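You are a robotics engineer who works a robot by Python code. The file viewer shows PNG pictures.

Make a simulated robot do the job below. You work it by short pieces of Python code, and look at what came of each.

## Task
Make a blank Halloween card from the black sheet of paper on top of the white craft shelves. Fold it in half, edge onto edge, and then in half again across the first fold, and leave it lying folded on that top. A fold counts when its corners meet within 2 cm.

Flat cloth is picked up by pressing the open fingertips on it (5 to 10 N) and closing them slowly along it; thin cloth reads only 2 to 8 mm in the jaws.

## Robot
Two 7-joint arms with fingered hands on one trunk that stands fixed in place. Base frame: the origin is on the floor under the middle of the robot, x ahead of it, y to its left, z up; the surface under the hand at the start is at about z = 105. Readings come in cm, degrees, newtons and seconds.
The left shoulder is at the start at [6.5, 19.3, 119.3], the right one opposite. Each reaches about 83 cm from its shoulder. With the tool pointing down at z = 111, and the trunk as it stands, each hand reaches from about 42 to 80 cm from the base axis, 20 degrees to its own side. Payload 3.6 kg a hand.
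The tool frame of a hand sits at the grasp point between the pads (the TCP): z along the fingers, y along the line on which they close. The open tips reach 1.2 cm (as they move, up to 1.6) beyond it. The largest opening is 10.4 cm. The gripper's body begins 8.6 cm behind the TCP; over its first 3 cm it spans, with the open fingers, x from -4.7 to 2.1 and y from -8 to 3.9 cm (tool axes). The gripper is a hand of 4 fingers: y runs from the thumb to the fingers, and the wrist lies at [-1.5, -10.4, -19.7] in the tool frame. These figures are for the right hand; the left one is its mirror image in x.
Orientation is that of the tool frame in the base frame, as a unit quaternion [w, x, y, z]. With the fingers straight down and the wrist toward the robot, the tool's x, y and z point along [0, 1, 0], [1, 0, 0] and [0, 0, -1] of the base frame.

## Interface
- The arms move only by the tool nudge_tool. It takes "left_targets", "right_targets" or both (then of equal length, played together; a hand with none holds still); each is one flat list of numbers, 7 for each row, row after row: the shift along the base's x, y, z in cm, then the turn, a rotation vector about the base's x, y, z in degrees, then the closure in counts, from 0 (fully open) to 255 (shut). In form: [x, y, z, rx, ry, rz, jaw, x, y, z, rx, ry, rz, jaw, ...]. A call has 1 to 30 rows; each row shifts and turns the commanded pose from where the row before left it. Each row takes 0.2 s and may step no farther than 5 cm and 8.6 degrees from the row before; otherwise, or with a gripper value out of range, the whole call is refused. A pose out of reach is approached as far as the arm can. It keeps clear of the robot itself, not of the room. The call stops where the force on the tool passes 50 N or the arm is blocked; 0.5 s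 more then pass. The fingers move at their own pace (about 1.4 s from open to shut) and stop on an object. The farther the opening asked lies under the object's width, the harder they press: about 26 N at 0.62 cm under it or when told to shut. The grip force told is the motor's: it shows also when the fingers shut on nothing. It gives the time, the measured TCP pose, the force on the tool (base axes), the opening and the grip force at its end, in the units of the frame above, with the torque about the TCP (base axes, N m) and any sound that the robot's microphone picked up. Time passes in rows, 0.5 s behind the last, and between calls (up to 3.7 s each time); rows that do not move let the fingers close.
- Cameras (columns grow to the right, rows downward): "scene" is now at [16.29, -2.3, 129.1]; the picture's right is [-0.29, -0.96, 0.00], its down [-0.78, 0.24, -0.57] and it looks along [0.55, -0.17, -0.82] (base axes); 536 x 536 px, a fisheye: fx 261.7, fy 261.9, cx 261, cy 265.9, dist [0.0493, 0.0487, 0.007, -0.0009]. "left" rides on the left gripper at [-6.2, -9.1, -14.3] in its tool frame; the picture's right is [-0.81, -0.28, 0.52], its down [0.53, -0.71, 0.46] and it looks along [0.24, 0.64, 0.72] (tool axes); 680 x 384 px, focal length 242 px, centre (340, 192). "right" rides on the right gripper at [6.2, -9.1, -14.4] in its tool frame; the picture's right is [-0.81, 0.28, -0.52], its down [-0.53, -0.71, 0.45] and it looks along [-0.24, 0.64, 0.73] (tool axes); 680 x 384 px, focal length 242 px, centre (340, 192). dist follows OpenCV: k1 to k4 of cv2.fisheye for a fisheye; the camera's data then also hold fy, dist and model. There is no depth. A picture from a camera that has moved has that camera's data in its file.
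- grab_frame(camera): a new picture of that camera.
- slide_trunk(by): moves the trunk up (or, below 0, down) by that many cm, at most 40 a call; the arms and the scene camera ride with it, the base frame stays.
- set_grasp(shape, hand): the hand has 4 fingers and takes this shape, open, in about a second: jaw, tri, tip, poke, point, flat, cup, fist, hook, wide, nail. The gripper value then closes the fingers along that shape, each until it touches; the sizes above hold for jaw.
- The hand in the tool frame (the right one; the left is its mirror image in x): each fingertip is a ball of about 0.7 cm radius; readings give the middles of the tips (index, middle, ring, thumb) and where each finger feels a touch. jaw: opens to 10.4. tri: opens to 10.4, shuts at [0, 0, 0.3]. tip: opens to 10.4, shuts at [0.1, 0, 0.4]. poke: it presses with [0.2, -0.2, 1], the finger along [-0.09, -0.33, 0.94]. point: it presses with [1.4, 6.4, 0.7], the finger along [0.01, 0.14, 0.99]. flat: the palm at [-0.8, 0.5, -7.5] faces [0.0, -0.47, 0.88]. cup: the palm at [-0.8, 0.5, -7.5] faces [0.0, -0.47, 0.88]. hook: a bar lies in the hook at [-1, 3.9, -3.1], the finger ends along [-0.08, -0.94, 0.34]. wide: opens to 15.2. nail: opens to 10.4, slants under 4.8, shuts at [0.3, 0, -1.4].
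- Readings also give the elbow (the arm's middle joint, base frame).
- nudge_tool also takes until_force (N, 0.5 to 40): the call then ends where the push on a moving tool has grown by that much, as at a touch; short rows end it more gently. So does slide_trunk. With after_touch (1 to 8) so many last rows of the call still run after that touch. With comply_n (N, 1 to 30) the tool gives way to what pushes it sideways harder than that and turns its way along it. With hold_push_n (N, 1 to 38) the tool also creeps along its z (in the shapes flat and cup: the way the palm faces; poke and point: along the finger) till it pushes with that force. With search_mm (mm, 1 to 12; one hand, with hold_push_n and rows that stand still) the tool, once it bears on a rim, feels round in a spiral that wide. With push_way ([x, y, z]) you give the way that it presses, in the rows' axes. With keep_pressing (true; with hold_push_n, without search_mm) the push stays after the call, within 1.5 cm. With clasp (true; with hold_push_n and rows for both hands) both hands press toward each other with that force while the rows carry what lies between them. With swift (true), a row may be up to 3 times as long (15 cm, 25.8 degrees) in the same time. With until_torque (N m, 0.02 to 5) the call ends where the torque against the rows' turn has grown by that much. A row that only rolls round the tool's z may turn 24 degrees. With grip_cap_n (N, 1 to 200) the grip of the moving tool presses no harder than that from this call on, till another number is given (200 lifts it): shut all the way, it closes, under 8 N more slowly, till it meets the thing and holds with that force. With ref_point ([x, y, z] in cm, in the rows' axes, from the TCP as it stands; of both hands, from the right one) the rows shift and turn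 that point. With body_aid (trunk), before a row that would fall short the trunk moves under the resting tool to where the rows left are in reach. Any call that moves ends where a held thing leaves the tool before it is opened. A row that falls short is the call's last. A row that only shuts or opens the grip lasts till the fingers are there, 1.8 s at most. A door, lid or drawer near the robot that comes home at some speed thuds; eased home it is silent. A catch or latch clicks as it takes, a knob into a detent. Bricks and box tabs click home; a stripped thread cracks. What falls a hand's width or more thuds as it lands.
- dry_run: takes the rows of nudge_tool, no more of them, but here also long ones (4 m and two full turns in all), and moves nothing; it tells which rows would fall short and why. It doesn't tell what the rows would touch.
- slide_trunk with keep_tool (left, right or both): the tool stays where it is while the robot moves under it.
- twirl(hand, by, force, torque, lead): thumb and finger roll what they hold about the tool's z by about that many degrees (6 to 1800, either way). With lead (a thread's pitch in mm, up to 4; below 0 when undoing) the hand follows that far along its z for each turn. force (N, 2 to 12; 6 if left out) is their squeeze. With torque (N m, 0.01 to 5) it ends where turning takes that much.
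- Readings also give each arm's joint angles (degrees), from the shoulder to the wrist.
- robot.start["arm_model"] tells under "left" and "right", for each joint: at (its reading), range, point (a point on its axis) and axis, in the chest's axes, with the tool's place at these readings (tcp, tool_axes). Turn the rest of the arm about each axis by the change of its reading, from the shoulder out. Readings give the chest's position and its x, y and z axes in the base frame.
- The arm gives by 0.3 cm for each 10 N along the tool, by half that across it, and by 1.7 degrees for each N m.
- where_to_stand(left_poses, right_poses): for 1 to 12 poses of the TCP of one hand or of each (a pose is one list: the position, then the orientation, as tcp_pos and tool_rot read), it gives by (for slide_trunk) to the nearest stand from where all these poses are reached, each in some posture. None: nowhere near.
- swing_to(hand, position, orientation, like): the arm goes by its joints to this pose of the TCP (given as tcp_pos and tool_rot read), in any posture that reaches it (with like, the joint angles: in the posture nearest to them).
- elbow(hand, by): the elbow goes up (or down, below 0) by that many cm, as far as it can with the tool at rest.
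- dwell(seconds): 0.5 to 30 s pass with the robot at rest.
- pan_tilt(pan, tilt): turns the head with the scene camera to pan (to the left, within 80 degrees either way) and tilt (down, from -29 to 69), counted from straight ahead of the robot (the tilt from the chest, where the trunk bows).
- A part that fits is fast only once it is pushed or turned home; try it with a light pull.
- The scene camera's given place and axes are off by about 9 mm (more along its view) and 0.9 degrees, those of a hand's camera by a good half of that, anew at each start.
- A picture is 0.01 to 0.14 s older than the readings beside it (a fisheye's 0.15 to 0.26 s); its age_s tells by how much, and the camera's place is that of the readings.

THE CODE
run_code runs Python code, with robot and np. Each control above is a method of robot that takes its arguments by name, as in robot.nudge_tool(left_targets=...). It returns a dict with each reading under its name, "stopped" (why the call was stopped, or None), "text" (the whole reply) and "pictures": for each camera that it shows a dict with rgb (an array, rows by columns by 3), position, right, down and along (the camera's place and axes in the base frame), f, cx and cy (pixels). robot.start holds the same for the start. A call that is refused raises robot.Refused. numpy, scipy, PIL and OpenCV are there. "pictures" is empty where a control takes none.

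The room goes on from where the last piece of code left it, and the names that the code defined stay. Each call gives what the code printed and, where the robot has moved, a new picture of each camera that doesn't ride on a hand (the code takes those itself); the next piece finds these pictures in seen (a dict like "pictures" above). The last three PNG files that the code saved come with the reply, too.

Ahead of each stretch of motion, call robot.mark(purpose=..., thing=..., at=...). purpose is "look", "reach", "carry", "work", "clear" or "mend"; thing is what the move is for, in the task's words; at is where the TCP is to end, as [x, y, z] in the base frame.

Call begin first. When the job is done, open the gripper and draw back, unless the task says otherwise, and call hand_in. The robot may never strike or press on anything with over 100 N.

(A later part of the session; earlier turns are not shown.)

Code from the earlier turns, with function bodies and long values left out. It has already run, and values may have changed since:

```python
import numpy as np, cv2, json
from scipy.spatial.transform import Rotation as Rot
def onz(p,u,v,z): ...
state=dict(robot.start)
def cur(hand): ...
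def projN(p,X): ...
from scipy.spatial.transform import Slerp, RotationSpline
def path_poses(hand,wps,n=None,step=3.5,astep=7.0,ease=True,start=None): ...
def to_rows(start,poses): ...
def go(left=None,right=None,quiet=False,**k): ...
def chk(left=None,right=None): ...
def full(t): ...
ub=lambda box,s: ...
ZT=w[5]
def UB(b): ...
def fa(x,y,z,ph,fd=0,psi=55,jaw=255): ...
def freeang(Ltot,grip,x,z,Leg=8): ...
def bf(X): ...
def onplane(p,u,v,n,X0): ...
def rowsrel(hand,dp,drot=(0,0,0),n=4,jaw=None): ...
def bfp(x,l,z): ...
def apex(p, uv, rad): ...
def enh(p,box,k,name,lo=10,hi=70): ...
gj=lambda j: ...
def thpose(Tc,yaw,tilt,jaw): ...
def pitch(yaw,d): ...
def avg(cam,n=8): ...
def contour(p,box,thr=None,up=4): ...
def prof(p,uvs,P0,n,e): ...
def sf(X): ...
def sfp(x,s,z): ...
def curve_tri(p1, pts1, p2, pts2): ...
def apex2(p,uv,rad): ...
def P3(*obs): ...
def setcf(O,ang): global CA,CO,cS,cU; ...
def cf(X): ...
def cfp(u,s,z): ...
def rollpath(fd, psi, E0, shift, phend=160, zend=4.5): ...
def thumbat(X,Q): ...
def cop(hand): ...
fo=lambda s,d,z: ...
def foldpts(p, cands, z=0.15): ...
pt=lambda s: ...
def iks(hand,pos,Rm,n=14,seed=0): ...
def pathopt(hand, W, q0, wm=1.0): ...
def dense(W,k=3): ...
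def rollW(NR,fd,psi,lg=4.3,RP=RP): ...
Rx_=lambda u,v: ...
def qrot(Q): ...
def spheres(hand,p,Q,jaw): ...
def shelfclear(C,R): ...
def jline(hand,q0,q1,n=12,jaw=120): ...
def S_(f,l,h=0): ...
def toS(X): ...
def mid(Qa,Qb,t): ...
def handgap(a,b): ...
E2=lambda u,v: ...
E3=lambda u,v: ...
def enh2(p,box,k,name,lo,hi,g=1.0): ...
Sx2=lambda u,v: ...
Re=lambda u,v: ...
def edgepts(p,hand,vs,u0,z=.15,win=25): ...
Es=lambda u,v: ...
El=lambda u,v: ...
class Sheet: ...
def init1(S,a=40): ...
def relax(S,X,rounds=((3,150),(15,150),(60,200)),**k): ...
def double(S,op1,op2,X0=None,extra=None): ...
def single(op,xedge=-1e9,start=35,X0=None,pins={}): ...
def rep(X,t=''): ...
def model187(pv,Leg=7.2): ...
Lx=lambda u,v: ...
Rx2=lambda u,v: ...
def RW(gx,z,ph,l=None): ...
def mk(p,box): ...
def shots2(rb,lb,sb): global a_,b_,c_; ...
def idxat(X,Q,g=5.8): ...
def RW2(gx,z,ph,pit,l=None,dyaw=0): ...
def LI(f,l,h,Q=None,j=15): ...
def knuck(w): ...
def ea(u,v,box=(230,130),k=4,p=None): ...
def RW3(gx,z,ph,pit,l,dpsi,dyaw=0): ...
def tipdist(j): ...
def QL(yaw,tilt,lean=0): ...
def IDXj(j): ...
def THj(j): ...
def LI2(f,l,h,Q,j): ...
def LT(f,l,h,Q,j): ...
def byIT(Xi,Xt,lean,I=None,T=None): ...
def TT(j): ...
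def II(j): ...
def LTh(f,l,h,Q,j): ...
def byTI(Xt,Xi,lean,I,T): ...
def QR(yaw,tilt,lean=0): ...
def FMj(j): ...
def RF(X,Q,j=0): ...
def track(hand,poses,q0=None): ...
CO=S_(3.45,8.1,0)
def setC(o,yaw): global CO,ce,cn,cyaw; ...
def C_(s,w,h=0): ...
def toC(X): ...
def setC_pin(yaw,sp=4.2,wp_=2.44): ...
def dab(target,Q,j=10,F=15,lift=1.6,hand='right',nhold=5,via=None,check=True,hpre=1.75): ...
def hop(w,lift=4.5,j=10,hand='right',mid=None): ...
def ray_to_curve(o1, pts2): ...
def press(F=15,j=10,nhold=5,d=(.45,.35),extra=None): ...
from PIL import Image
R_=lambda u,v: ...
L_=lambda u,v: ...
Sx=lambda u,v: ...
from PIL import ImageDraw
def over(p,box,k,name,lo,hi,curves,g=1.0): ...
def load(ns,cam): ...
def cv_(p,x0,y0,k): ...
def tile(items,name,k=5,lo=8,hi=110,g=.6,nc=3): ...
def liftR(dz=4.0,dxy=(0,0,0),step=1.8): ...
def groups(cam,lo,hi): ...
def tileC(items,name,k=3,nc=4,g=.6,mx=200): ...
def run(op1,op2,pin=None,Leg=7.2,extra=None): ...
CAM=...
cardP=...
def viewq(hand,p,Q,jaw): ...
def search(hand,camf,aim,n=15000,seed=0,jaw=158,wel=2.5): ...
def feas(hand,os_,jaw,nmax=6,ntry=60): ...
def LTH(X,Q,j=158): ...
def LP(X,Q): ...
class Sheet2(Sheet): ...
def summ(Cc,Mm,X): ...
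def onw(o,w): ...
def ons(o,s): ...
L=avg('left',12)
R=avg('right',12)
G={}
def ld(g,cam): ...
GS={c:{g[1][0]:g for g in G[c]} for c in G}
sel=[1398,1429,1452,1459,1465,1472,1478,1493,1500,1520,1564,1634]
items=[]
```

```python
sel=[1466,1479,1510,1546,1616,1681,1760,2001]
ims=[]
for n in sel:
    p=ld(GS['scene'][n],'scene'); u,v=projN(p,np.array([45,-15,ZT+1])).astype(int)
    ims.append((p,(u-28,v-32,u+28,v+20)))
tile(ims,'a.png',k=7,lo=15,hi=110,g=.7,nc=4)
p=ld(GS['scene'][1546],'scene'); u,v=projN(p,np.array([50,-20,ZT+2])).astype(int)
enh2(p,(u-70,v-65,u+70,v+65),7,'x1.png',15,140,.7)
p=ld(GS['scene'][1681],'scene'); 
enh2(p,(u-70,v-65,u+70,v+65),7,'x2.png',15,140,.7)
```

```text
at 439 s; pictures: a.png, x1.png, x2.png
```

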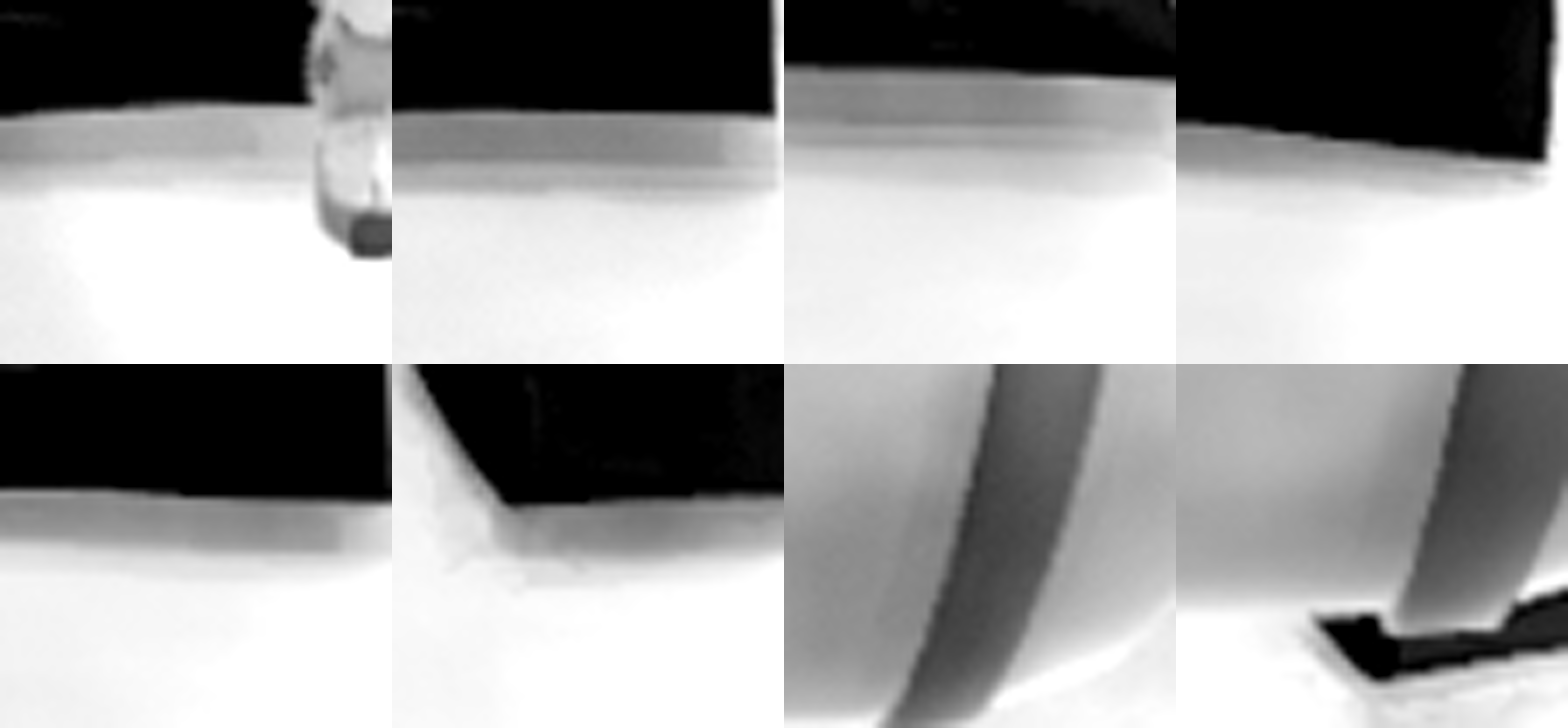

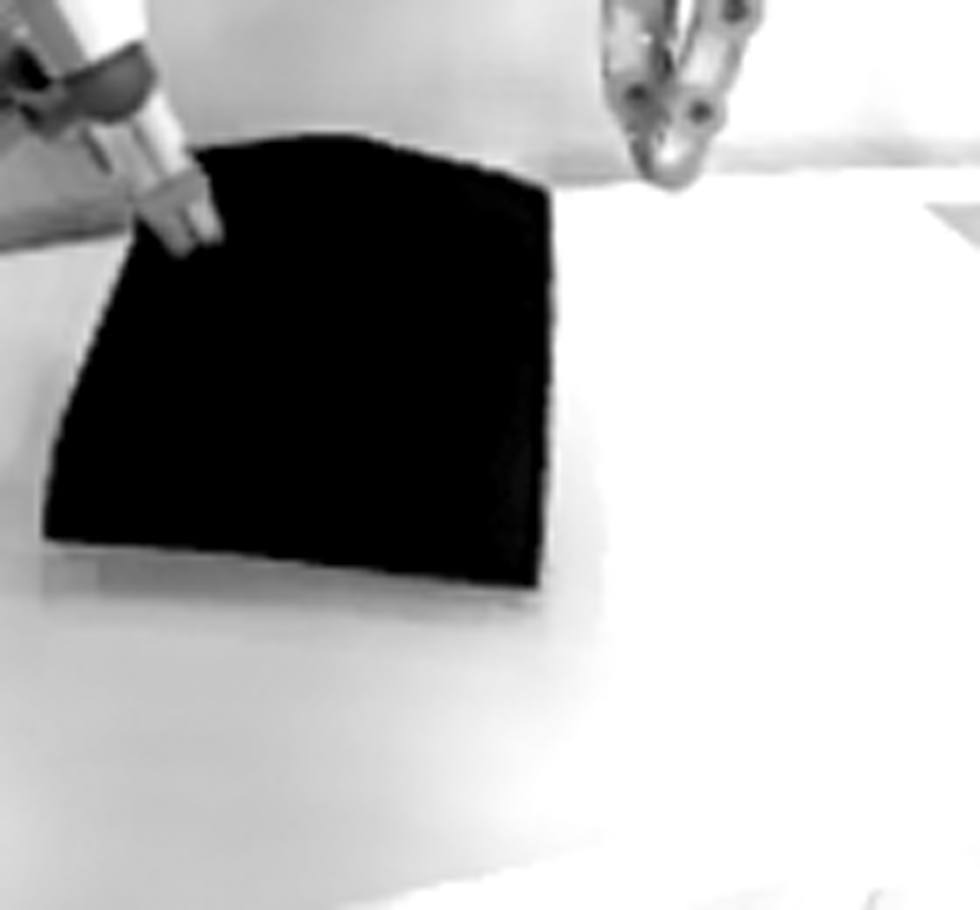

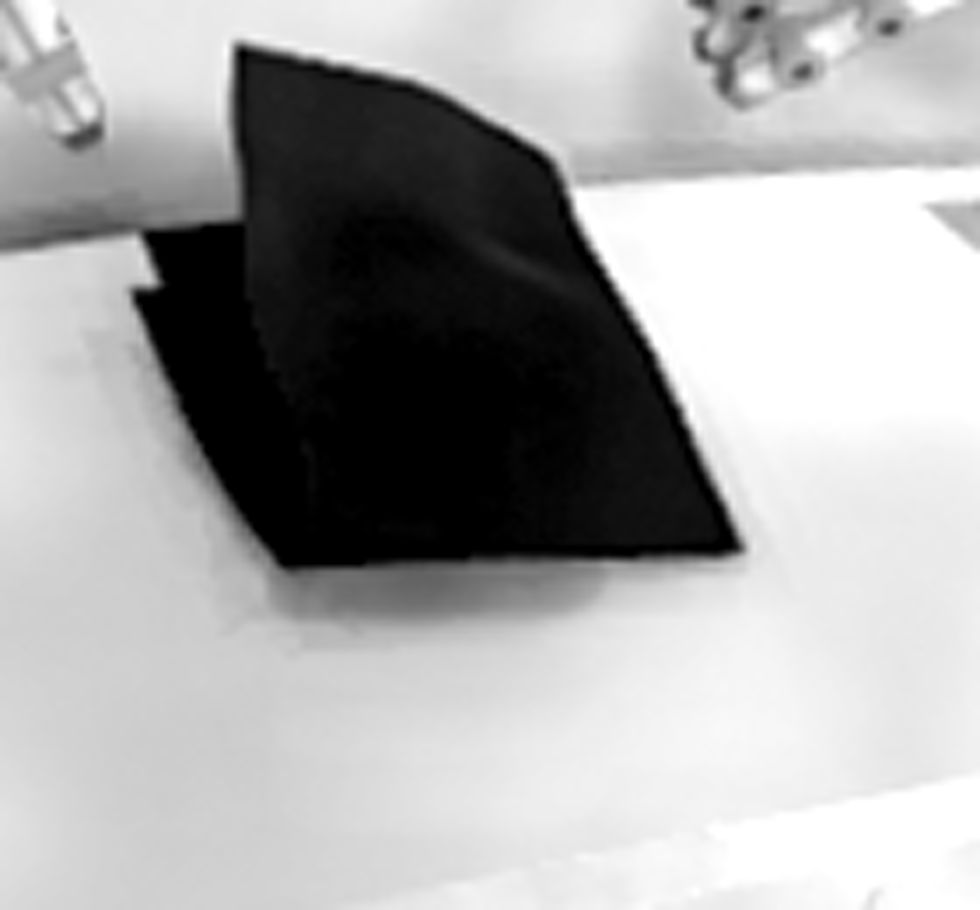

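```python
import matplotlib
matplotlib.use('Agg')
import matplotlib.pyplot as plt
def trace_top(p,u0,u1,v0,v1):
    a=p['rgb'].mean(2); out=[]
    for u in range(u0,u1):
        col=a[v0:v1,u]; 
        k=np.argmax(col<50)
        if k<4: continue
        hi=col[k-4]; lo=col[k+2:k+4].mean(); seg=col[k-3:k+3]
        out.append((u,v0+k-3+((seg-lo)/(hi-lo)).sum()))
    return np.array(out)
fig,ax=plt.subplots(4,2,figsize=(15,12))
for i,n in enumerate([1398,1564,1634,1520]):
    p=ld(GS['left'][n],'left'); ax[i,0].imshow(np.clip(p['rgb']/150,0,1)**.6); ax[i,0].set_title(str(n))
    ax[i,1].imshow(np.clip(p['rgb'].mean(2)[:200,250:560]/70,0,1),cmap='gray')
plt.tight_layout(); plt.savefig('a.png',dpi=90); plt.close()
```

```text
Traceback (most recent call last):
  File "code349", line 1, in <module>
    import matplotlib
ModuleNotFoundError: No module named 'matplotlib'
at 439 s; pictures: none, as the robot has not moved
```

```python
def plot(series,name,W=1400,H=260):
    im=Image.new('RGB',(W,H*len(series)),'white'); D=ImageDraw.Draw(im)
    for i,(lab,x,y) in enumerate(series):
        x0,x1,y0,y1=x.min(),x.max(),y.min(),y.max()
        X=40+(x-x0)/(x1-x0)*(W-60); Y=i*H+H-20-(y-y0)/(y1-y0+1e-9)*(H-40)
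        for t in np.arange(np.ceil(x0),x1):
            xx=40+(t-x0)/(x1-x0)*(W-60); D.line([xx,i*H+15,xx,i*H+H-20],fill=(225,225,225)); D.text((xx,i*H+H-18),str(int(t)),fill='black')
        D.line(list(zip(X,Y)),fill='blue',width=1); D.text((45,i*H+2),f'{lab}  y {y0:.2f}..{y1:.2f}',fill='red')
    im.save(name)
def edgeslope(p,box,z,k=8,th=None,sm=1.5):
    a=p['rgb'][box[1]:box[3],box[0]:box[2]].mean(2)
    A=cv2.resize(a.astype(np.float32),None,fx=k,fy=k,interpolation=cv2.INTER_CUBIC)
    th=th or (np.percentile(a,90)+np.percentile(a,10))/2
    cs,_=cv2.findContours((A<th).astype(np.uint8),cv2.RETR_EXTERNAL,cv2.CHAIN_APPROX_NONE); c=max(cs,key=len)[:,0].astype(float)
    ok=(c[:,0]>2*k)&(c[:,1]>2*k)&(c[:,0]<A.shape[1]-2*k)&(c[:,1]<A.shape[0]-2*k)
    i0=np.argmin(ok); c=np.roll(c,-i0,0); ok=np.roll(ok,-i0)
    runs=np.split(np.arange(len(c)),np.where(np.diff(ok.astype(int)))[0]+1); r=max([r for r in runs if ok[r[0]]],key=len); c=c[r]
    from scipy.ndimage import gaussian_filter1d as gf
    c=gf(c,sm*k,axis=0,mode='nearest'); uv=(c+.5)/k-.5+box[:2]
    X=np.array([onz(p,u,v,z) for u,v in uv]); s=np.r_[0,np.cumsum(np.linalg.norm(np.diff(X,axis=0),axis=1))]
    d=np.gradient(uv,axis=0); ang=np.degrees(np.unwrap(np.arctan2(d[:,1],d[:,0])))
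    return s[20:-20],ang[20:-20],uv[20:-20]
items=[(n,ld(GS['left'][n],'left'),(0,0,680,384)) for n in (1398,1564,1634,1341,1311,1239)]
tileC(items,'a.png',k=1,nc=2,mx=160)
```

```text
at 439 s; pictures: a.png
```

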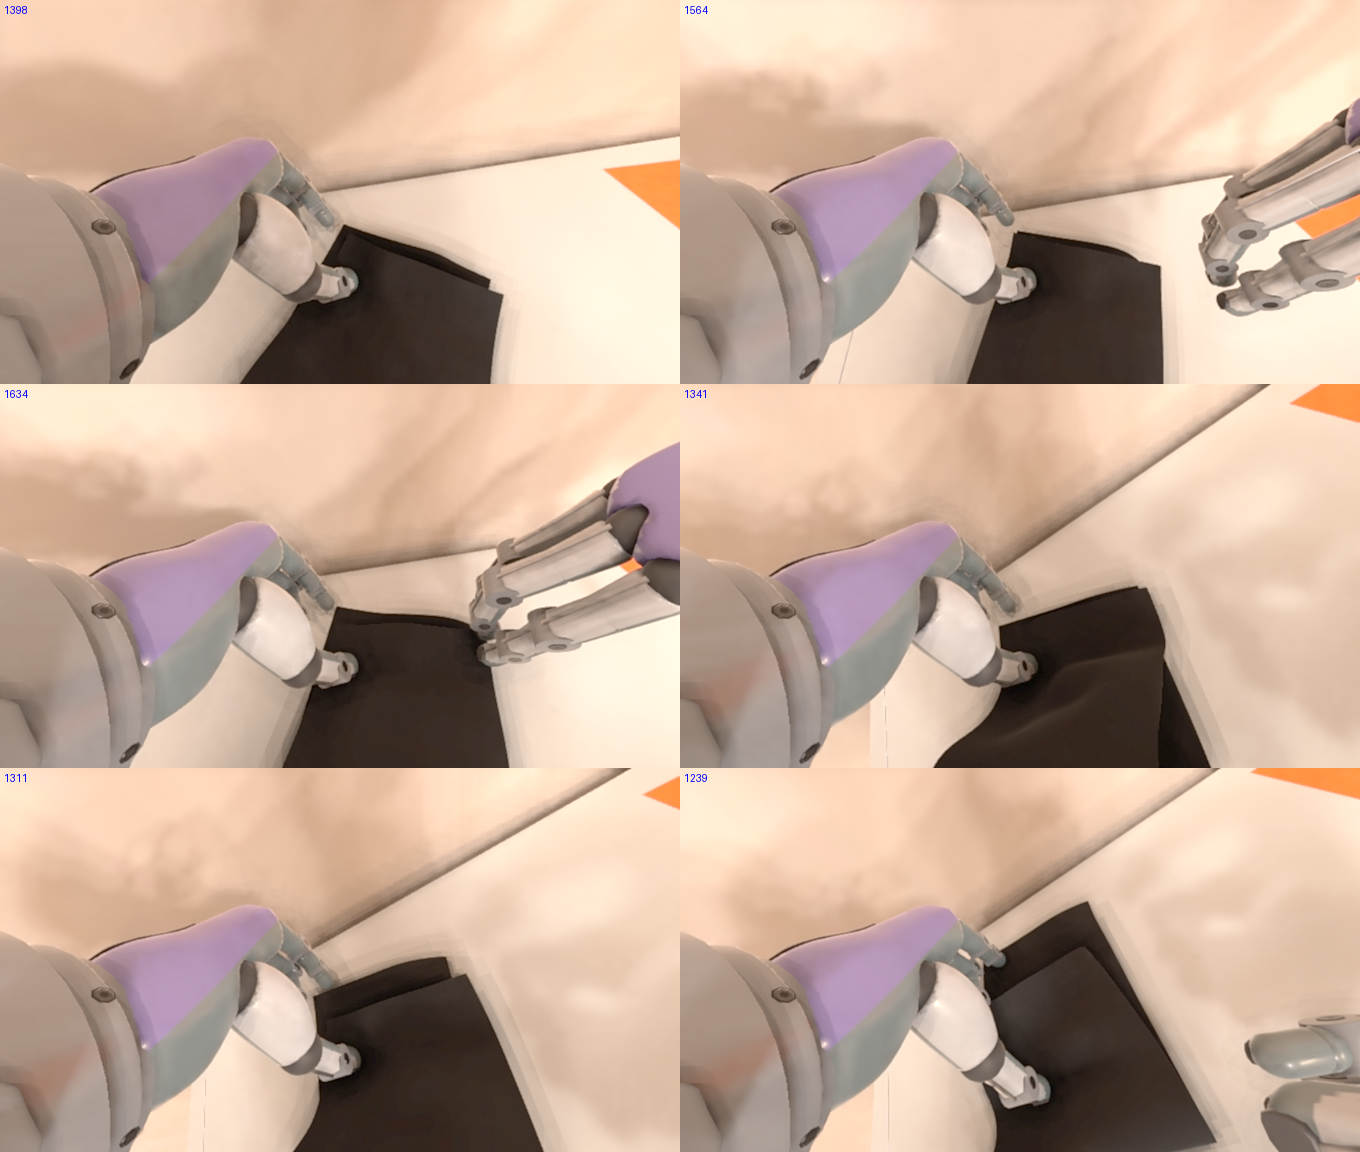

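```python
ser=[]
for lab,p,box,z in [('1564 far',ld(GS['left'][1564],'left'),(345,222,462,275),ZT+1.5),
                    ('1341 left',ld(GS['left'][1341],'left'),(245,312,325,384),ZT+4),
                    ('1341 right',ld(GS['left'][1341],'left'),(465,205,500,290),ZT+3),
                    ('R left edge',R,(288,16,372,62),ZT+5),
                    ('R lower far',R,(336,116,385,176),ZT+1.5),
                    ('L left',L,(216,266,238,316),ZT+2.5)]:
    try:
        s,a,uv=edgeslope(p,box,z,sm=1.2,th=70); ser.append((lab,s,a))
    except Exception as e: print(lab,e)
plot(ser,'a.png',H=210)
```

```text
at 439 s; pictures: a.png
```

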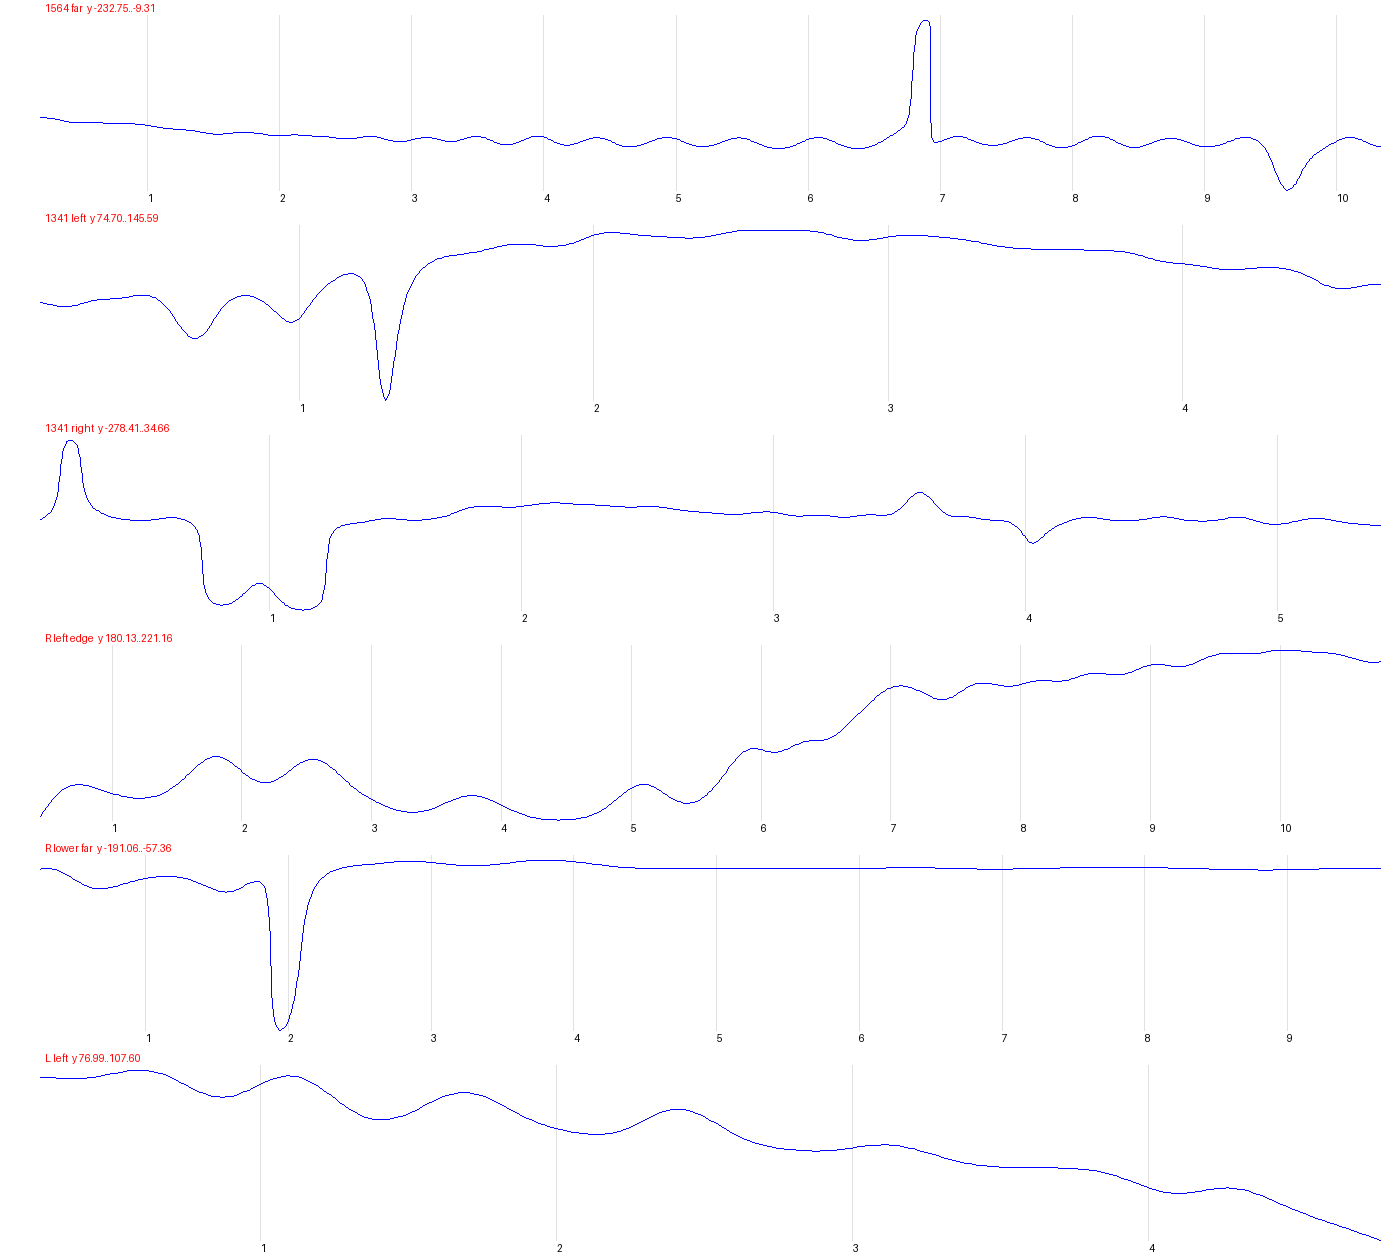

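```python
print(CAM['left']); print(cardP.shape, cardP.min(0), cardP.max(0))
print(state['left_fingertips'],state['chest position'],state['head pan, tilt'],state['trunk travel left (down, up)'])
```

```text
(array([ -6.2,  -9.1, -14.3]), array([[-0.81, -0.28,  0.52],
       [ 0.53, -0.71,  0.46],
       [ 0.24,  0.64,  0.72]]))
(7, 3) [ 47.1  -27.3  104.77] [ 65.5  -11.   111.77]
[[-0.32, 0.02, 0.3], [0.83, -0.29, -4.66], [2.46, -0.65, -5.53], [-0.53, -0.28, -4.11]] [4.95, 0.03, 119.72] [-16.8, 54.9] [-42.0, 11.6]
at 439 s; pictures: none, as the robot has not moved
```

```python
cardAll=np.array([C_(*x) for x in [(14.6,11.1,.5),(14.6,-.5,.9),(14.6,5,.7),(-.3,10.2,1.1),(1.9,10.8,5.3),(-.15,-.7,2.3),(1.5,-.8,2.4),(4.25,.5,8.2),(3,5.5,7.3),(9,0,4),(9,5,3.8),(8,11,3),(7,-.7,1.5),(11.5,0,3.2)]])
leftE=np.array([C_(*x) for x in [(14.6,-.5,.9),(12,0,3),(12,-.6,.2),(8,0,4.5),(8,-.6,.2),(1,-.7,.2),(4.25,.5,8.2)]])
def search2(hand,camf,aim,vis,obst,n=20000,seed=0,jaw=255,cost=None,clear=3.0):
    global cardP
    cardP=vis
    rng=np.random.default_rng(seed); p0,Q0=cur(hand); out=[]; c,B=CAM[hand]; U,_,Vt=np.linalg.svd(B); B=U@Vt
    for i in range(n):
        cp=camf(rng); d=aim-cp; d/=np.linalg.norm(d)
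        dc=np.array([rng.uniform(-1.1,1.1),rng.uniform(-.6,.6),1]); dt=dc@B/np.linalg.norm(dc)
        Qa=Rot.align_vectors([d],[Q0@dt])[0].as_matrix()@Q0; Q=Rot.from_rotvec(d*rng.normal()*.7).as_matrix()@Qa
        p=cp-Q@c; C,Rr=spheres(hand,p,Q,jaw)
        if shelfclear(C,Rr)[0]<2.0 or (C[:,0]+Rr).max()>68: continue
        if (np.linalg.norm(C[:,None]-obst[None],axis=2)-Rr[:,None]).min()<clear: continue
        if viewq(hand,p,Q,jaw) is None: continue
        a=np.degrees(Rot.from_matrix(Q@Q0.T).magnitude()); off=np.degrees(np.arccos(-d[1]))
        out.append((.6*a+1.0*np.linalg.norm(p-p0)+2*off+4*np.linalg.norm(cp-aim),a,off,p,Q,cp))
    return sorted(out,key=lambda o:o[0])
aim=C_(13,-.5,1.5)
os_=search2('left',lambda g:np.array([g.uniform(36,52),g.uniform(-6,4),g.uniform(108,116)]),aim,leftE,cardAll,n=25000)
print(len(os_)); good=feas('left',os_,255,nmax=8)
```

```text
209
166 ang 60 el 22 [ 55.   -8.5 108.4] [ 40.6   2.1 110.8] [ 0.4  -0.67 -0.63] [  96.   38.  -76.  110. -163.   15. -118.]
167 ang 54 el 26 [ 54.1 -10.1 109.6] [ 40.1   1.2 111.6] [ 0.26 -0.88 -0.4 ] [  71.   29.  -52.  110. -151.   15. -124.]
169 ang 76 el 15 [ 56.2  -8.3 108.9] [ 43.    3.9 110.6] [ 0.45 -0.59 -0.67] [ 115.   38.  -95.  104. -164.    3. -122.]
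170 ang 63 el 26 [ 57.4  -6.5 108.5] [ 40.5  -0.7 110.8] [ 0.65 -0.29 -0.7 ] [  98.   34.  -74.  116. -164.   44. -136.]
175 ang 88 el 17 [ 59.  -12.  111.3] [ 48.6   2.6 109.8] [ 0.38 -0.76 -0.53] [ 116.   29.  -98.   85. -148.  -22. -139.]
176 ang 84 el 18 [ 54.5  -8.9 111.1] [ 41.3   3.4 110.3] [ 0.57 -0.58 -0.57] [ 104.   39.  -81.  111. -147.   10. -156.]
178 ang 78 el 19 [ 57.8  -8.5 111.9] [ 43.9   3.  112. ] [ 0.56 -0.56 -0.61] [ 114.   37.  -90.  105. -162.    8. -131.]
178 ang 67 el 28 [ 56.5  -9.4 109.4] [ 41.3  -0.2 112.6] [ 0.52 -0.44 -0.73] [ 121.   34.  -98.  110. -164.   23. -114.]
at 439 s; pictures: none, as the robot has not moved
```

```python
from scipy.interpolate import griddata
kp=np.array([(14.6,11.1,.5),(14.6,-.5,.9),(14.6,5,.7),(1.9,10.8,5.3),(4.25,.5,8.2),(3,5.5,7.4),(9,0,4.3),(9,5,4),(8,11,3),(11.5,0,3.4),(-.3,10.2,1.1),(-.15,-.9,2.4),(7,-.9,1.5)])
gs,gw=np.meshgrid(np.arange(0,14.7,1),np.arange(-.8,11.2,1)); gh=griddata(kp[:,:2],kp[:,2],(gs,gw)); m=~np.isnan(gh)
cardAll=np.array([C_(a,b,c) for a,b,c in zip(gs[m],gw[m],gh[m])]+[C_(*x) for x in kp])
os_=search2('left',lambda g:np.array([g.uniform(39,47),g.uniform(-4,3),g.uniform(108,111.5)]),aim,leftE,cardAll,n=30000,seed=1,clear=2.5)
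print(len(os_)); good=feas('left',os_,255,nmax=8)
def pathclear(hand,ps,obst,jaw=255):
    out=[]
    for p,Q,j in ps:
        C,Rr=spheres(hand,p,Q,jaw if jaw is not None else j); out.append((round((np.linalg.norm(C[:,None]-obst[None],axis=2)-Rr[:,None]).min(),1),round(shelfclear(C,Rr)[0],1)))
    return [(float(a),float(b)) for a,b in out]
```

```text
82
159 ang 53 el 21 [ 56.1  -8.3 109.2] [ 41.    1.4 110.4] [ 0.41 -0.77 -0.49] [  67.   26.  -44.  110. -142.   22. -152.]
159 ang 79 el 12 [ 56.5  -9.2 110.9] [ 43.1   2.8 109.4] [ 0.54 -0.65 -0.53] [  95.   36.  -72.  105. -131.    6. -172.]
160 ang 69 el 16 [ 57.8  -9.8 109.9] [ 44.3   2.2 110.8] [ 0.4  -0.7  -0.59] [ 103.   35.  -82.  100. -154.    2. -130.]
163 ang 53 el 25 [ 56.2  -8.8 108.8] [ 40.9   0.4 111.3] [ 0.43 -0.68 -0.6 ] [  72.   26.  -47.  111. -145.   30. -151.]
163 ang 69 el 17 [ 55.4  -9.7 109.5] [ 42.5   2.9 110.7] [ 0.34 -0.73 -0.59] [ 101.   37.  -82.  103. -150.    1. -131.]
167 ang 82 el 15 [ 59.2  -9.2 110. ] [ 45.5   2.6 110.5] [ 0.57 -0.52 -0.63] [ 116.   34.  -95.  100. -164.    5. -130.]
168 ang 58 el 25 [ 55.2  -9.5 108.6] [ 40.7   0.9 111.5] [ 0.39 -0.65 -0.65] [  99.   37.  -79.  110. -164.   18. -114.]
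168 ang 67 el 21 [ 55.2 -10.  109.8] [ 41.6   1.8 111.4] [ 0.39 -0.68 -0.62] [ 103.   37.  -82.  107. -163.    8. -118.]
at 439 s; pictures: none, as the robot has not moved
```

```python
o=good[4]; pT,QT=o[3],o[4]
p0,Q0=cur('left')
Qm=Slerp([0,1],Rot.from_matrix([Q0,QT]))([.35,.7]).as_matrix()
wps=[(np.array([44.0,-16,112.6]),Qm[0],0),(np.array([47.5,-8.3,111.5]),Qm[1],0),(pT,QT,0)]
st,ps=path_poses('left',wps,step=3.2,astep=6.5); rows=to_rows(st,ps)
print(len(rows),pathclear('left',ps,cardAll)); print(chk(left=rows)[:600])
print([t[0] for t in track('left',[x[:2] for x in ps])][::3])
```

```text
14 [(2.2, 4.4), (2.5, 4.9), (2.7, 5.5), (2.8, 5.9), (2.9, 6.2), (3.4, 6.3), (4.0, 6.0), (4.9, 5.7), (5.3, 5.3), (5.0, 4.9), (4.5, 4.5), (4.1, 4.0), (3.8, 3.5), (3.2, 3.1)]
left hand would fall short: row 7, 8, 9, 10, 11 (row 7: joint 5 at its end (1 is at the shoulder); short by 0.6 cm and 2.0 degrees; another posture of the arm reaches the last pose; with body_aid the robot looks for a place from which the rows are in reach)
left fingertips at the last pose, as now bent (base frame): [[55.2, -10.0, 109.3], [54.4, -5.7, 112.0], [55.5, -4.2, 112.1], [53.3, -6.8, 111.6]]
[array([ 130.,   -7.,  -91.,  107., -139.,   93.,  -54.]), array([ 132.,    7.,  -94.,  123., -149.,   85.,  -57.]), array([ 109.,   28.,  -81.,  135., -164.,   71.,  -86.]), array([  88.,   39.,  -64.,  129., -160.,   39., -118.]), array([  98.,   39.,  -77.,  110., -154.,    9., -127.])]
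at 439 s; pictures: scene
```

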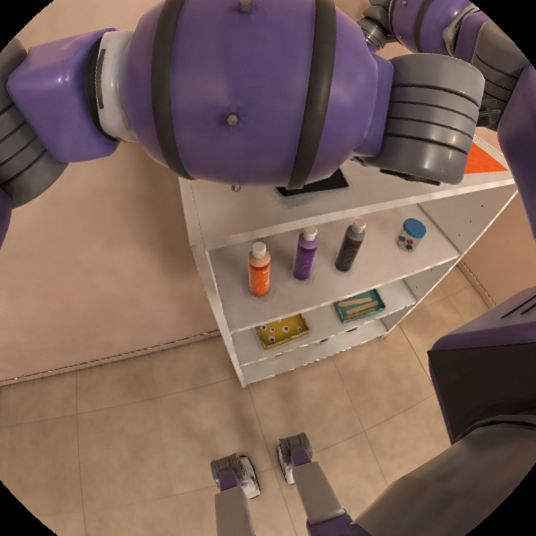

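```python
cands={}
for gi in (0,4,2):
  for fr in ((.35,.7),(.55,.9),(.2,.5)):
    o=good[gi]; pT,QT=o[3],o[4]
    Qm=Slerp([0,1],Rot.from_matrix([Q0,QT]))(fr).as_matrix()
    wps=[(np.array([44.5,-16.5,112.8]),Qm[0],0),(np.array([49,-9.3,112]),Qm[1],0),(pT,QT,0)]
    st,ps=path_poses('left',wps,step=3.2,astep=6.5); rows=to_rows(st,ps); cands[gi,fr]=(rows,pT)
    pc=np.array(pathclear('left',ps,cardAll)); print(gi,fr,len(rows),pc.min(0),full(chk(left=rows))[:170])
```

```text
0 (0.35, 0.7) 11 [2.3 2.3] left hand would fall short: row 6, 7, 8, 9, 10, 11 (row 6: joint 5 at its end (1 is at the shoulder); short by 2.0 cm and 4.0 degrees; another posture of the arm reaches 
0 (0.55, 0.9) 13 [2.2 2.3] left hand would fall short: row 7, 8, 9, 10, 11, 12, 13 (row 7: joint 5 at its end (1 is at the shoulder); short by 2.2 cm and 6.0 degrees; another posture of the arm rea
0 (0.2, 0.5) 13 [2.3 2.3] left hand would fall short: row 7, 8, 9, 10, 11, 12, 13 (row 7: joint 5 at its end (1 is at the shoulder); short by 1.1 cm and 3.0 degrees; another posture of the arm rea
4 (0.35, 0.7) 14 [2.2 3.1] left hand would fall short: row 7, 8, 9 (row 7: joint 5 at its end (1 is at the shoulder); short by 0.6 cm and 2.0 degrees; another posture of the arm reaches the last po
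4 (0.55, 0.9) 15 [2.1 3.1] left hand would fall short: row 8, 9, 10, 11, 12, 13, 14, 15 (row 8: joint 5 at its end (1 is at the shoulder); short by 1.5 cm and 6.0 degrees; another posture of the ar
4 (0.2, 0.5) 15 [2.3 3.1] every row is in reach
2 (0.35, 0.7) 14 [2.2 3.5] left hand would fall short: row 7, 8, 9, 10, 11, 12 (row 7: joint 5 at its end (1 is at the shoulder); short by 0.6 cm and 2.0 degrees; another posture of the arm reaches
2 (0.55, 0.9) 16 [2.1 3.5] left hand would fall short: row 8, 9, 10, 11, 12, 13, 14, 15, 16 (row 8: joint 5 at its end (1 is at the shoulder); short by 1.3 cm and 5.0 degrees; another posture of th
2 (0.2, 0.5) 15 [2.3 3.5] every row is in reach
at 439 s; pictures: scene
```

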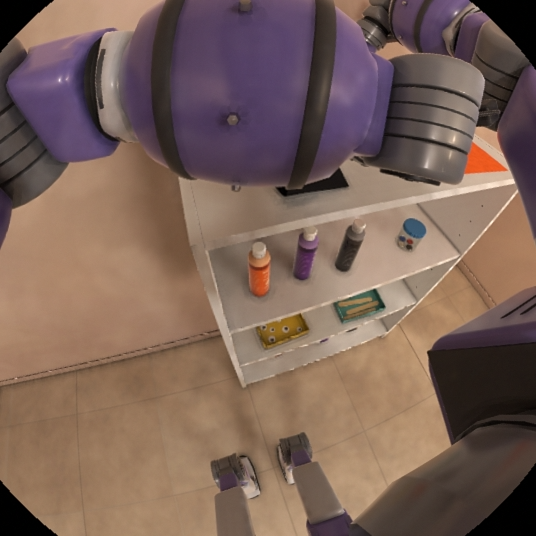

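```python
rows,pT=cands[2,(.2,.5)]
robot.mark(purpose='clear',thing='black sheet of paper',at=[float(x) for x in pT.round(1)])
r=go(left=rows)
S=avg('scene',10);L=avg('left',16);R=avg('right',8)
a=np.clip(L['rgb'],0,255)/255.; Image.fromarray(cv2.resize((a**0.6*255).astype(np.uint8),None,fx=2,fy=2,interpolation=cv2.INTER_CUBIC)).save('l.png')
u,v=projN(S,np.array([51,-19,ZT+2])).astype(int); sb=(u-70,v-65,u+70,v+60); enh2(S,sb,7,'s.png',10,130,.6); print(sb)
```

```text
t 442.5 stopped None
  left [57.63, -9.92, 109.91] [0.433, 0.869, 0.201, 0.132] F [0.1, 0.5, 0.2] gap 0.0 0.1 q [103.0, 35.0, -82.1, 99.4, -145.3, 1.6, -138.8]
   > left joints allow a turn about the tool's z of: [100.0, -40.0]
(np.int64(224), np.int64(88), np.int64(364), np.int64(213))
at 442 s; pictures: scene, l.png, s.png
```

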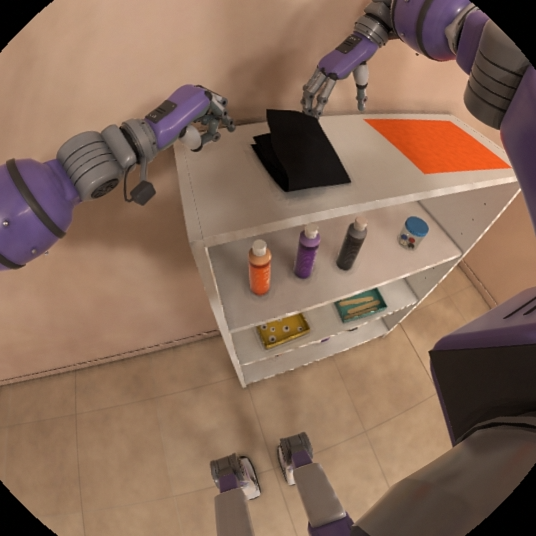

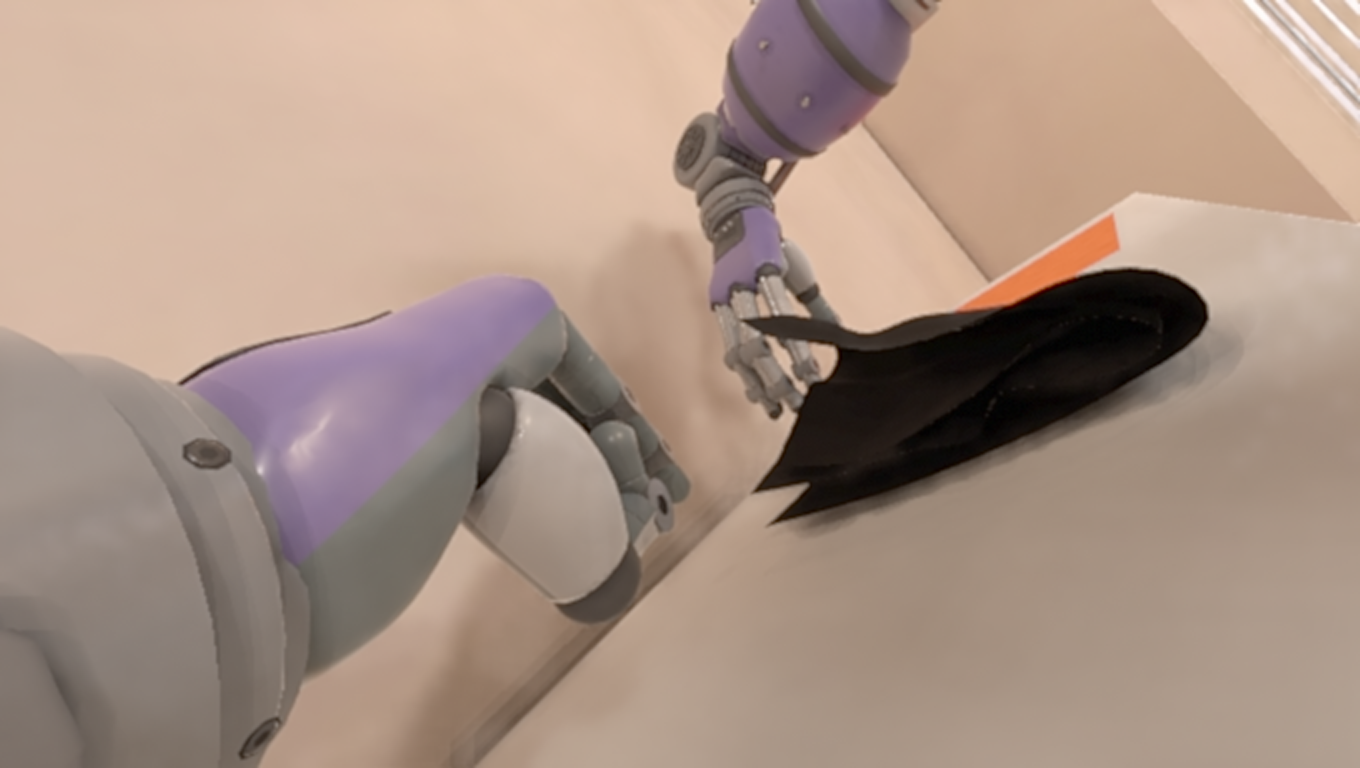

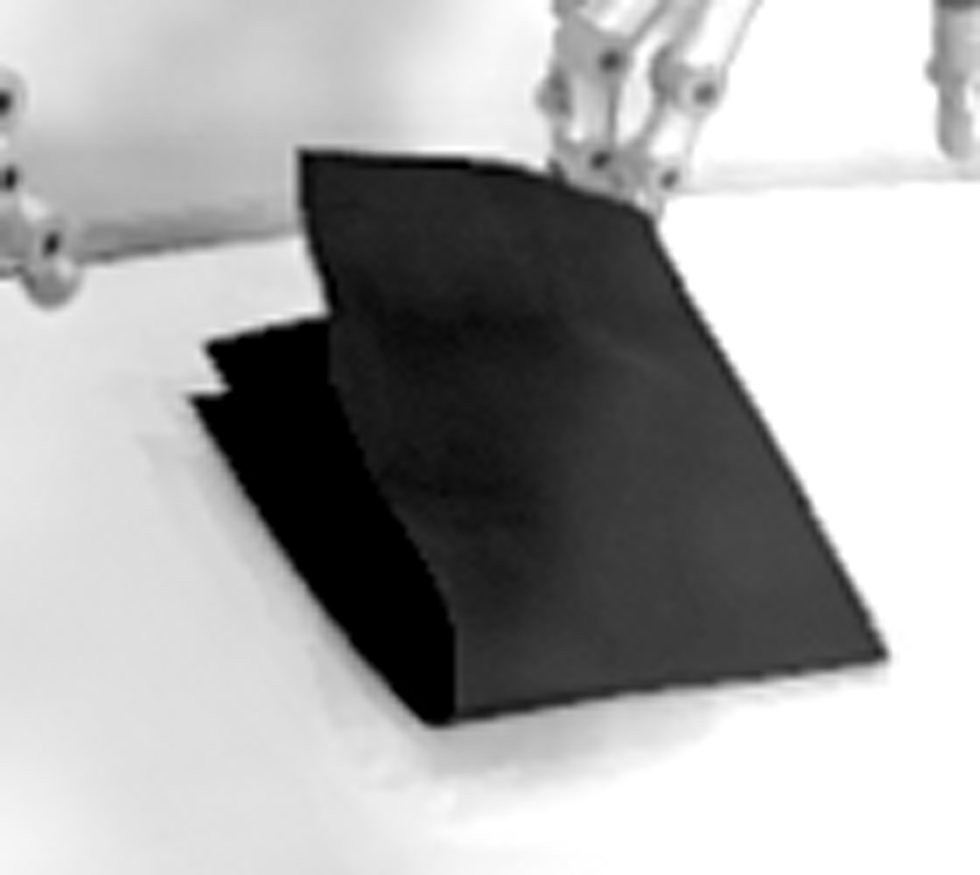

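```python
def side(p,name,w=-.5,s0=-2,s1=17,h0=-1.5,h1=9.5,k=75,lo=2,hi=40,g=.7,ret=False):
    ss=np.arange(s0,s1,1/k); hh=np.arange(h1,h0,-1/k); SS,HH=np.meshgrid(ss,hh)
    X=CO-ce*SS[...,None]-cn*w+HH[...,None]*np.array([0,0,1.]); uv=projN(p,X).astype(np.float32)
    a=cv2.remap(p['rgb'].astype(np.float32).mean(2),uv[...,0],uv[...,1],cv2.INTER_CUBIC)
    im=Image.fromarray((np.clip((a-lo)/(hi-lo),0,1)**g*255).astype(np.uint8)).convert('RGB'); D=ImageDraw.Draw(im)
    for s in range(int(np.ceil(s0)),int(s1)+1):
        for h in range(int(np.ceil(h0)),int(h1)+1):
            x,y=(s-s0)*k,(h1-h)*k; D.ellipse([x-1.5,y-1.5,x+1.5,y+1.5],fill='red')
        D.text(((s-s0)*k,im.size[1]-12),str(s),fill='blue')
    for h in range(int(np.ceil(h0)),int(h1)+1): D.text((2,(h1-h)*k),str(h),fill='blue')
    if ret: return im
    im.save(name)
L=avg('left',40); side(L,'a.png',lo=0,hi=25)
enh2(L,(470,120,620,230),9,'x1.png',0,25,.7)
```

```text
at 442 s; pictures: a.png, x1.png
```

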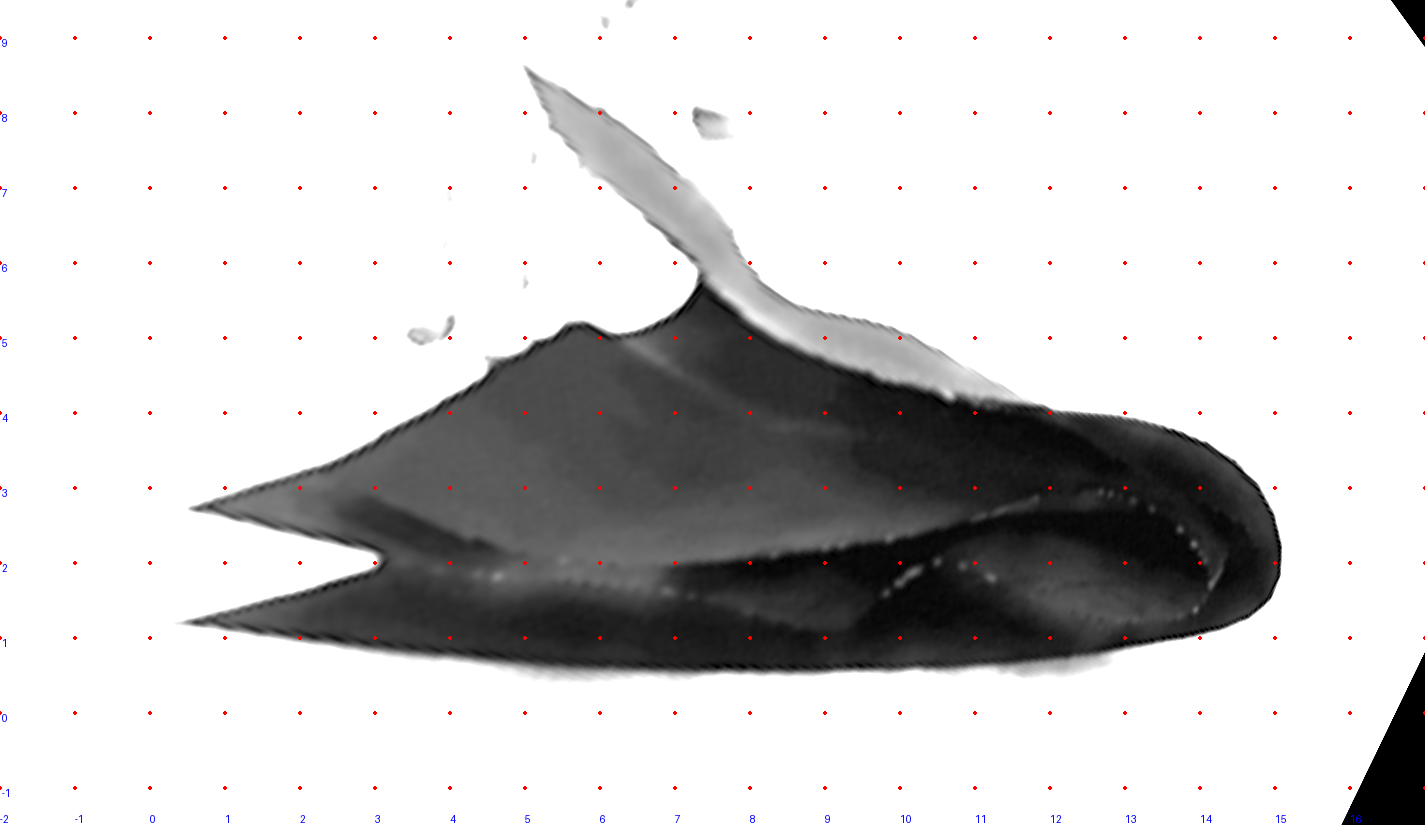

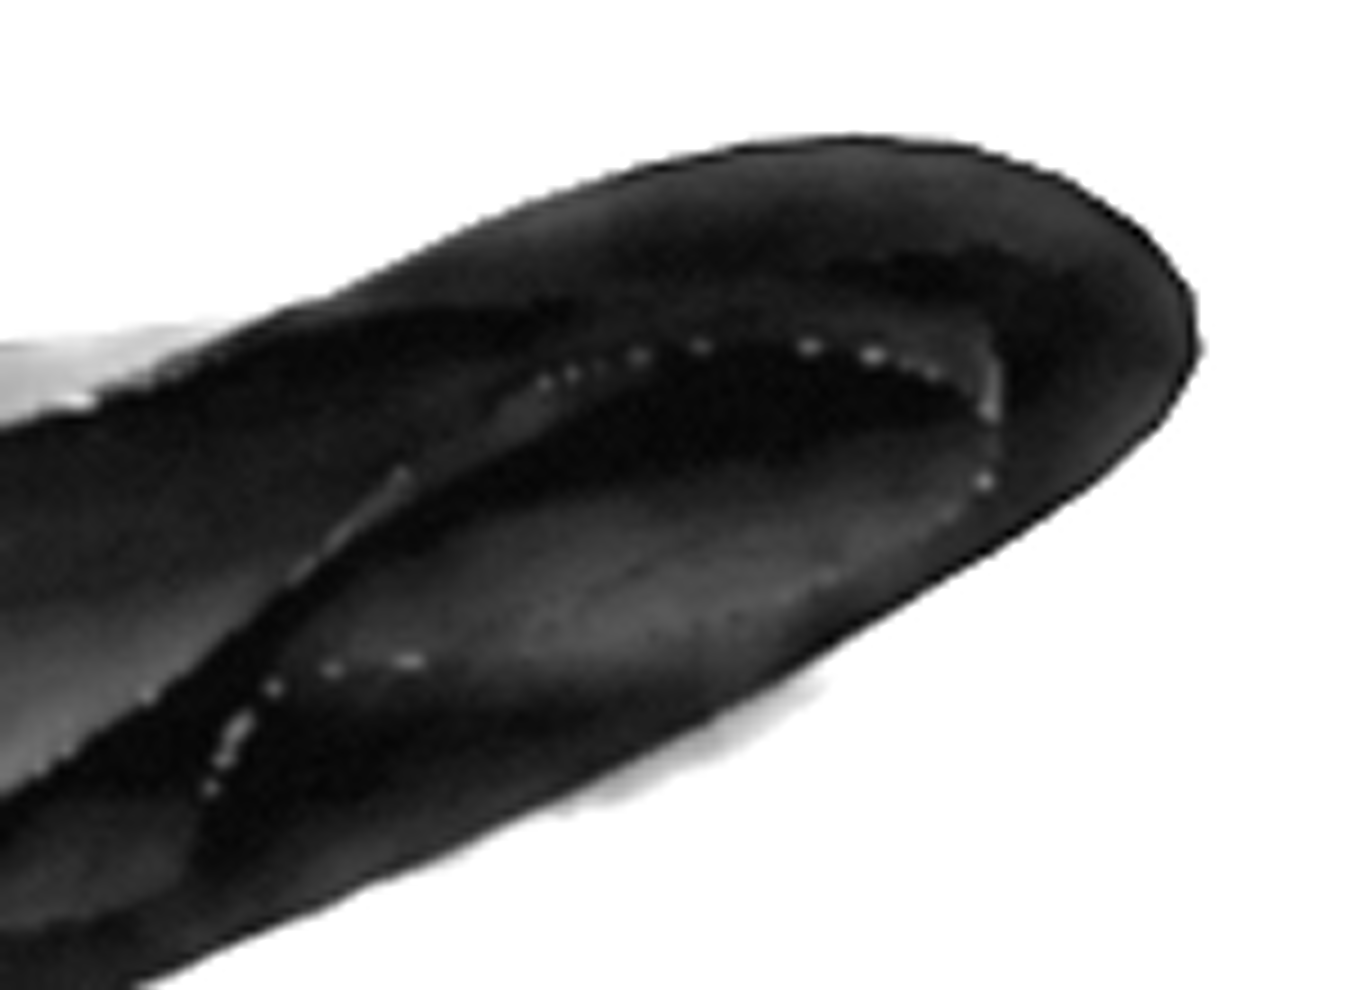

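```python
s_=cv_(S,sb[0],sb[1],7); lf=lambda u,v:(L,u/2-.25,v/2-.25)
R=avg('right',8); r_=cv_(R,185,5,6)
for nm,obs in [('c4',(s_(298,148),lf(738,320))),('c3',(s_(204,346),lf(752,492))),('c1',(s_(189,398),lf(766,526))),('apex',(s_(890,657),r_(68,435))),('tfr',(s_(655,218),r_(908,850)))]:
    X,e=P3(*obs); print(nm,X.round(2),toC(X),e)
RP=lambda X,Q:(np.array(X)-Q@np.array([.16,.4,.42])*0-Q@np.array([.32,.02,.3]),Q,0)
p0,Q0=cur('right')
for yaw,tilt,lean in [(90,20,0),(75,20,0),(60,20,0),(45,20,0),(20,20,10)]:
    Q=QR(yaw,tilt,lean); pT=RP(C_(14.8,.8,5.5),Q)[0]
    wps=[(p0+[-4,1,4],Slerp([0,1],Rot.from_matrix([Q0,Q]))(.3).as_matrix(),0),(np.array([46,-24,113.5]),Q,0),(pT,Q,0)]
    st,ps=path_poses('right',wps); rows=to_rows(st,ps)
    print(yaw,(Q@[-.09,-.33,.94]).round(2),len(rows),np.array(pathclear('right',ps,cardAll)).min(0),full(chk(right=rows))[:150],track('right',[x[:2] for x in ps])[-1])
```

```text
c4 [ 54.03 -15.12 113.76] [3.99 0.86 8.99] [0.05, 0.05]
c3 [ 57.8  -13.94 107.38] [ 0.21 -0.28  2.61] [0.1, 0.1]
c1 [ 57.91 -13.55 105.91] [ 0.1  -0.67  1.14] [0.1, 0.1]
apex [ 43.31 -25.44 105.44] [14.83 11.07  0.67] [0.02, 0.02]
tfr [ 56.04 -25.18 110.3 ] [ 2.09 10.94  5.53] [0.09, 0.09]
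90 [ 0.09  0.01 -1.  ] 11 [1.5 4.4] every row is in reach (array([-38., 113.,  71., 105., 151., -61., -66.]), np.float64(0.0))
75 [ 0.09 -0.01 -1.  ] 11 [1.6 4.4] every row is in reach (array([-33., 107.,  68., 116., 140., -48., -49.]), np.float64(0.0))
60 [ 0.08 -0.04 -1.  ] 12 [1.7 4.4] every row is in reach (array([-28., 102.,  65., 126., 120., -39., -22.]), np.float64(0.0))
45 [ 0.07 -0.06 -1.  ] 14 [1.9 4.4] every row is in reach (array([-24., 100.,  63., 135.,  92., -38.,  14.]), np.float64(0.0))
20 [-0.02  0.08 -1.  ] 19 [2.1 4.4] right hand would fall short: row 19 (row 19: joint 4 at its end (1 is at the shoulder); short by 0.5 cm and 0.0 degrees; the last pose is in reach wit (array([-21., 101.,  61., 144.,  63., -49.,  64.]), np.float64(0.08))
at 442 s; pictures: scene
```

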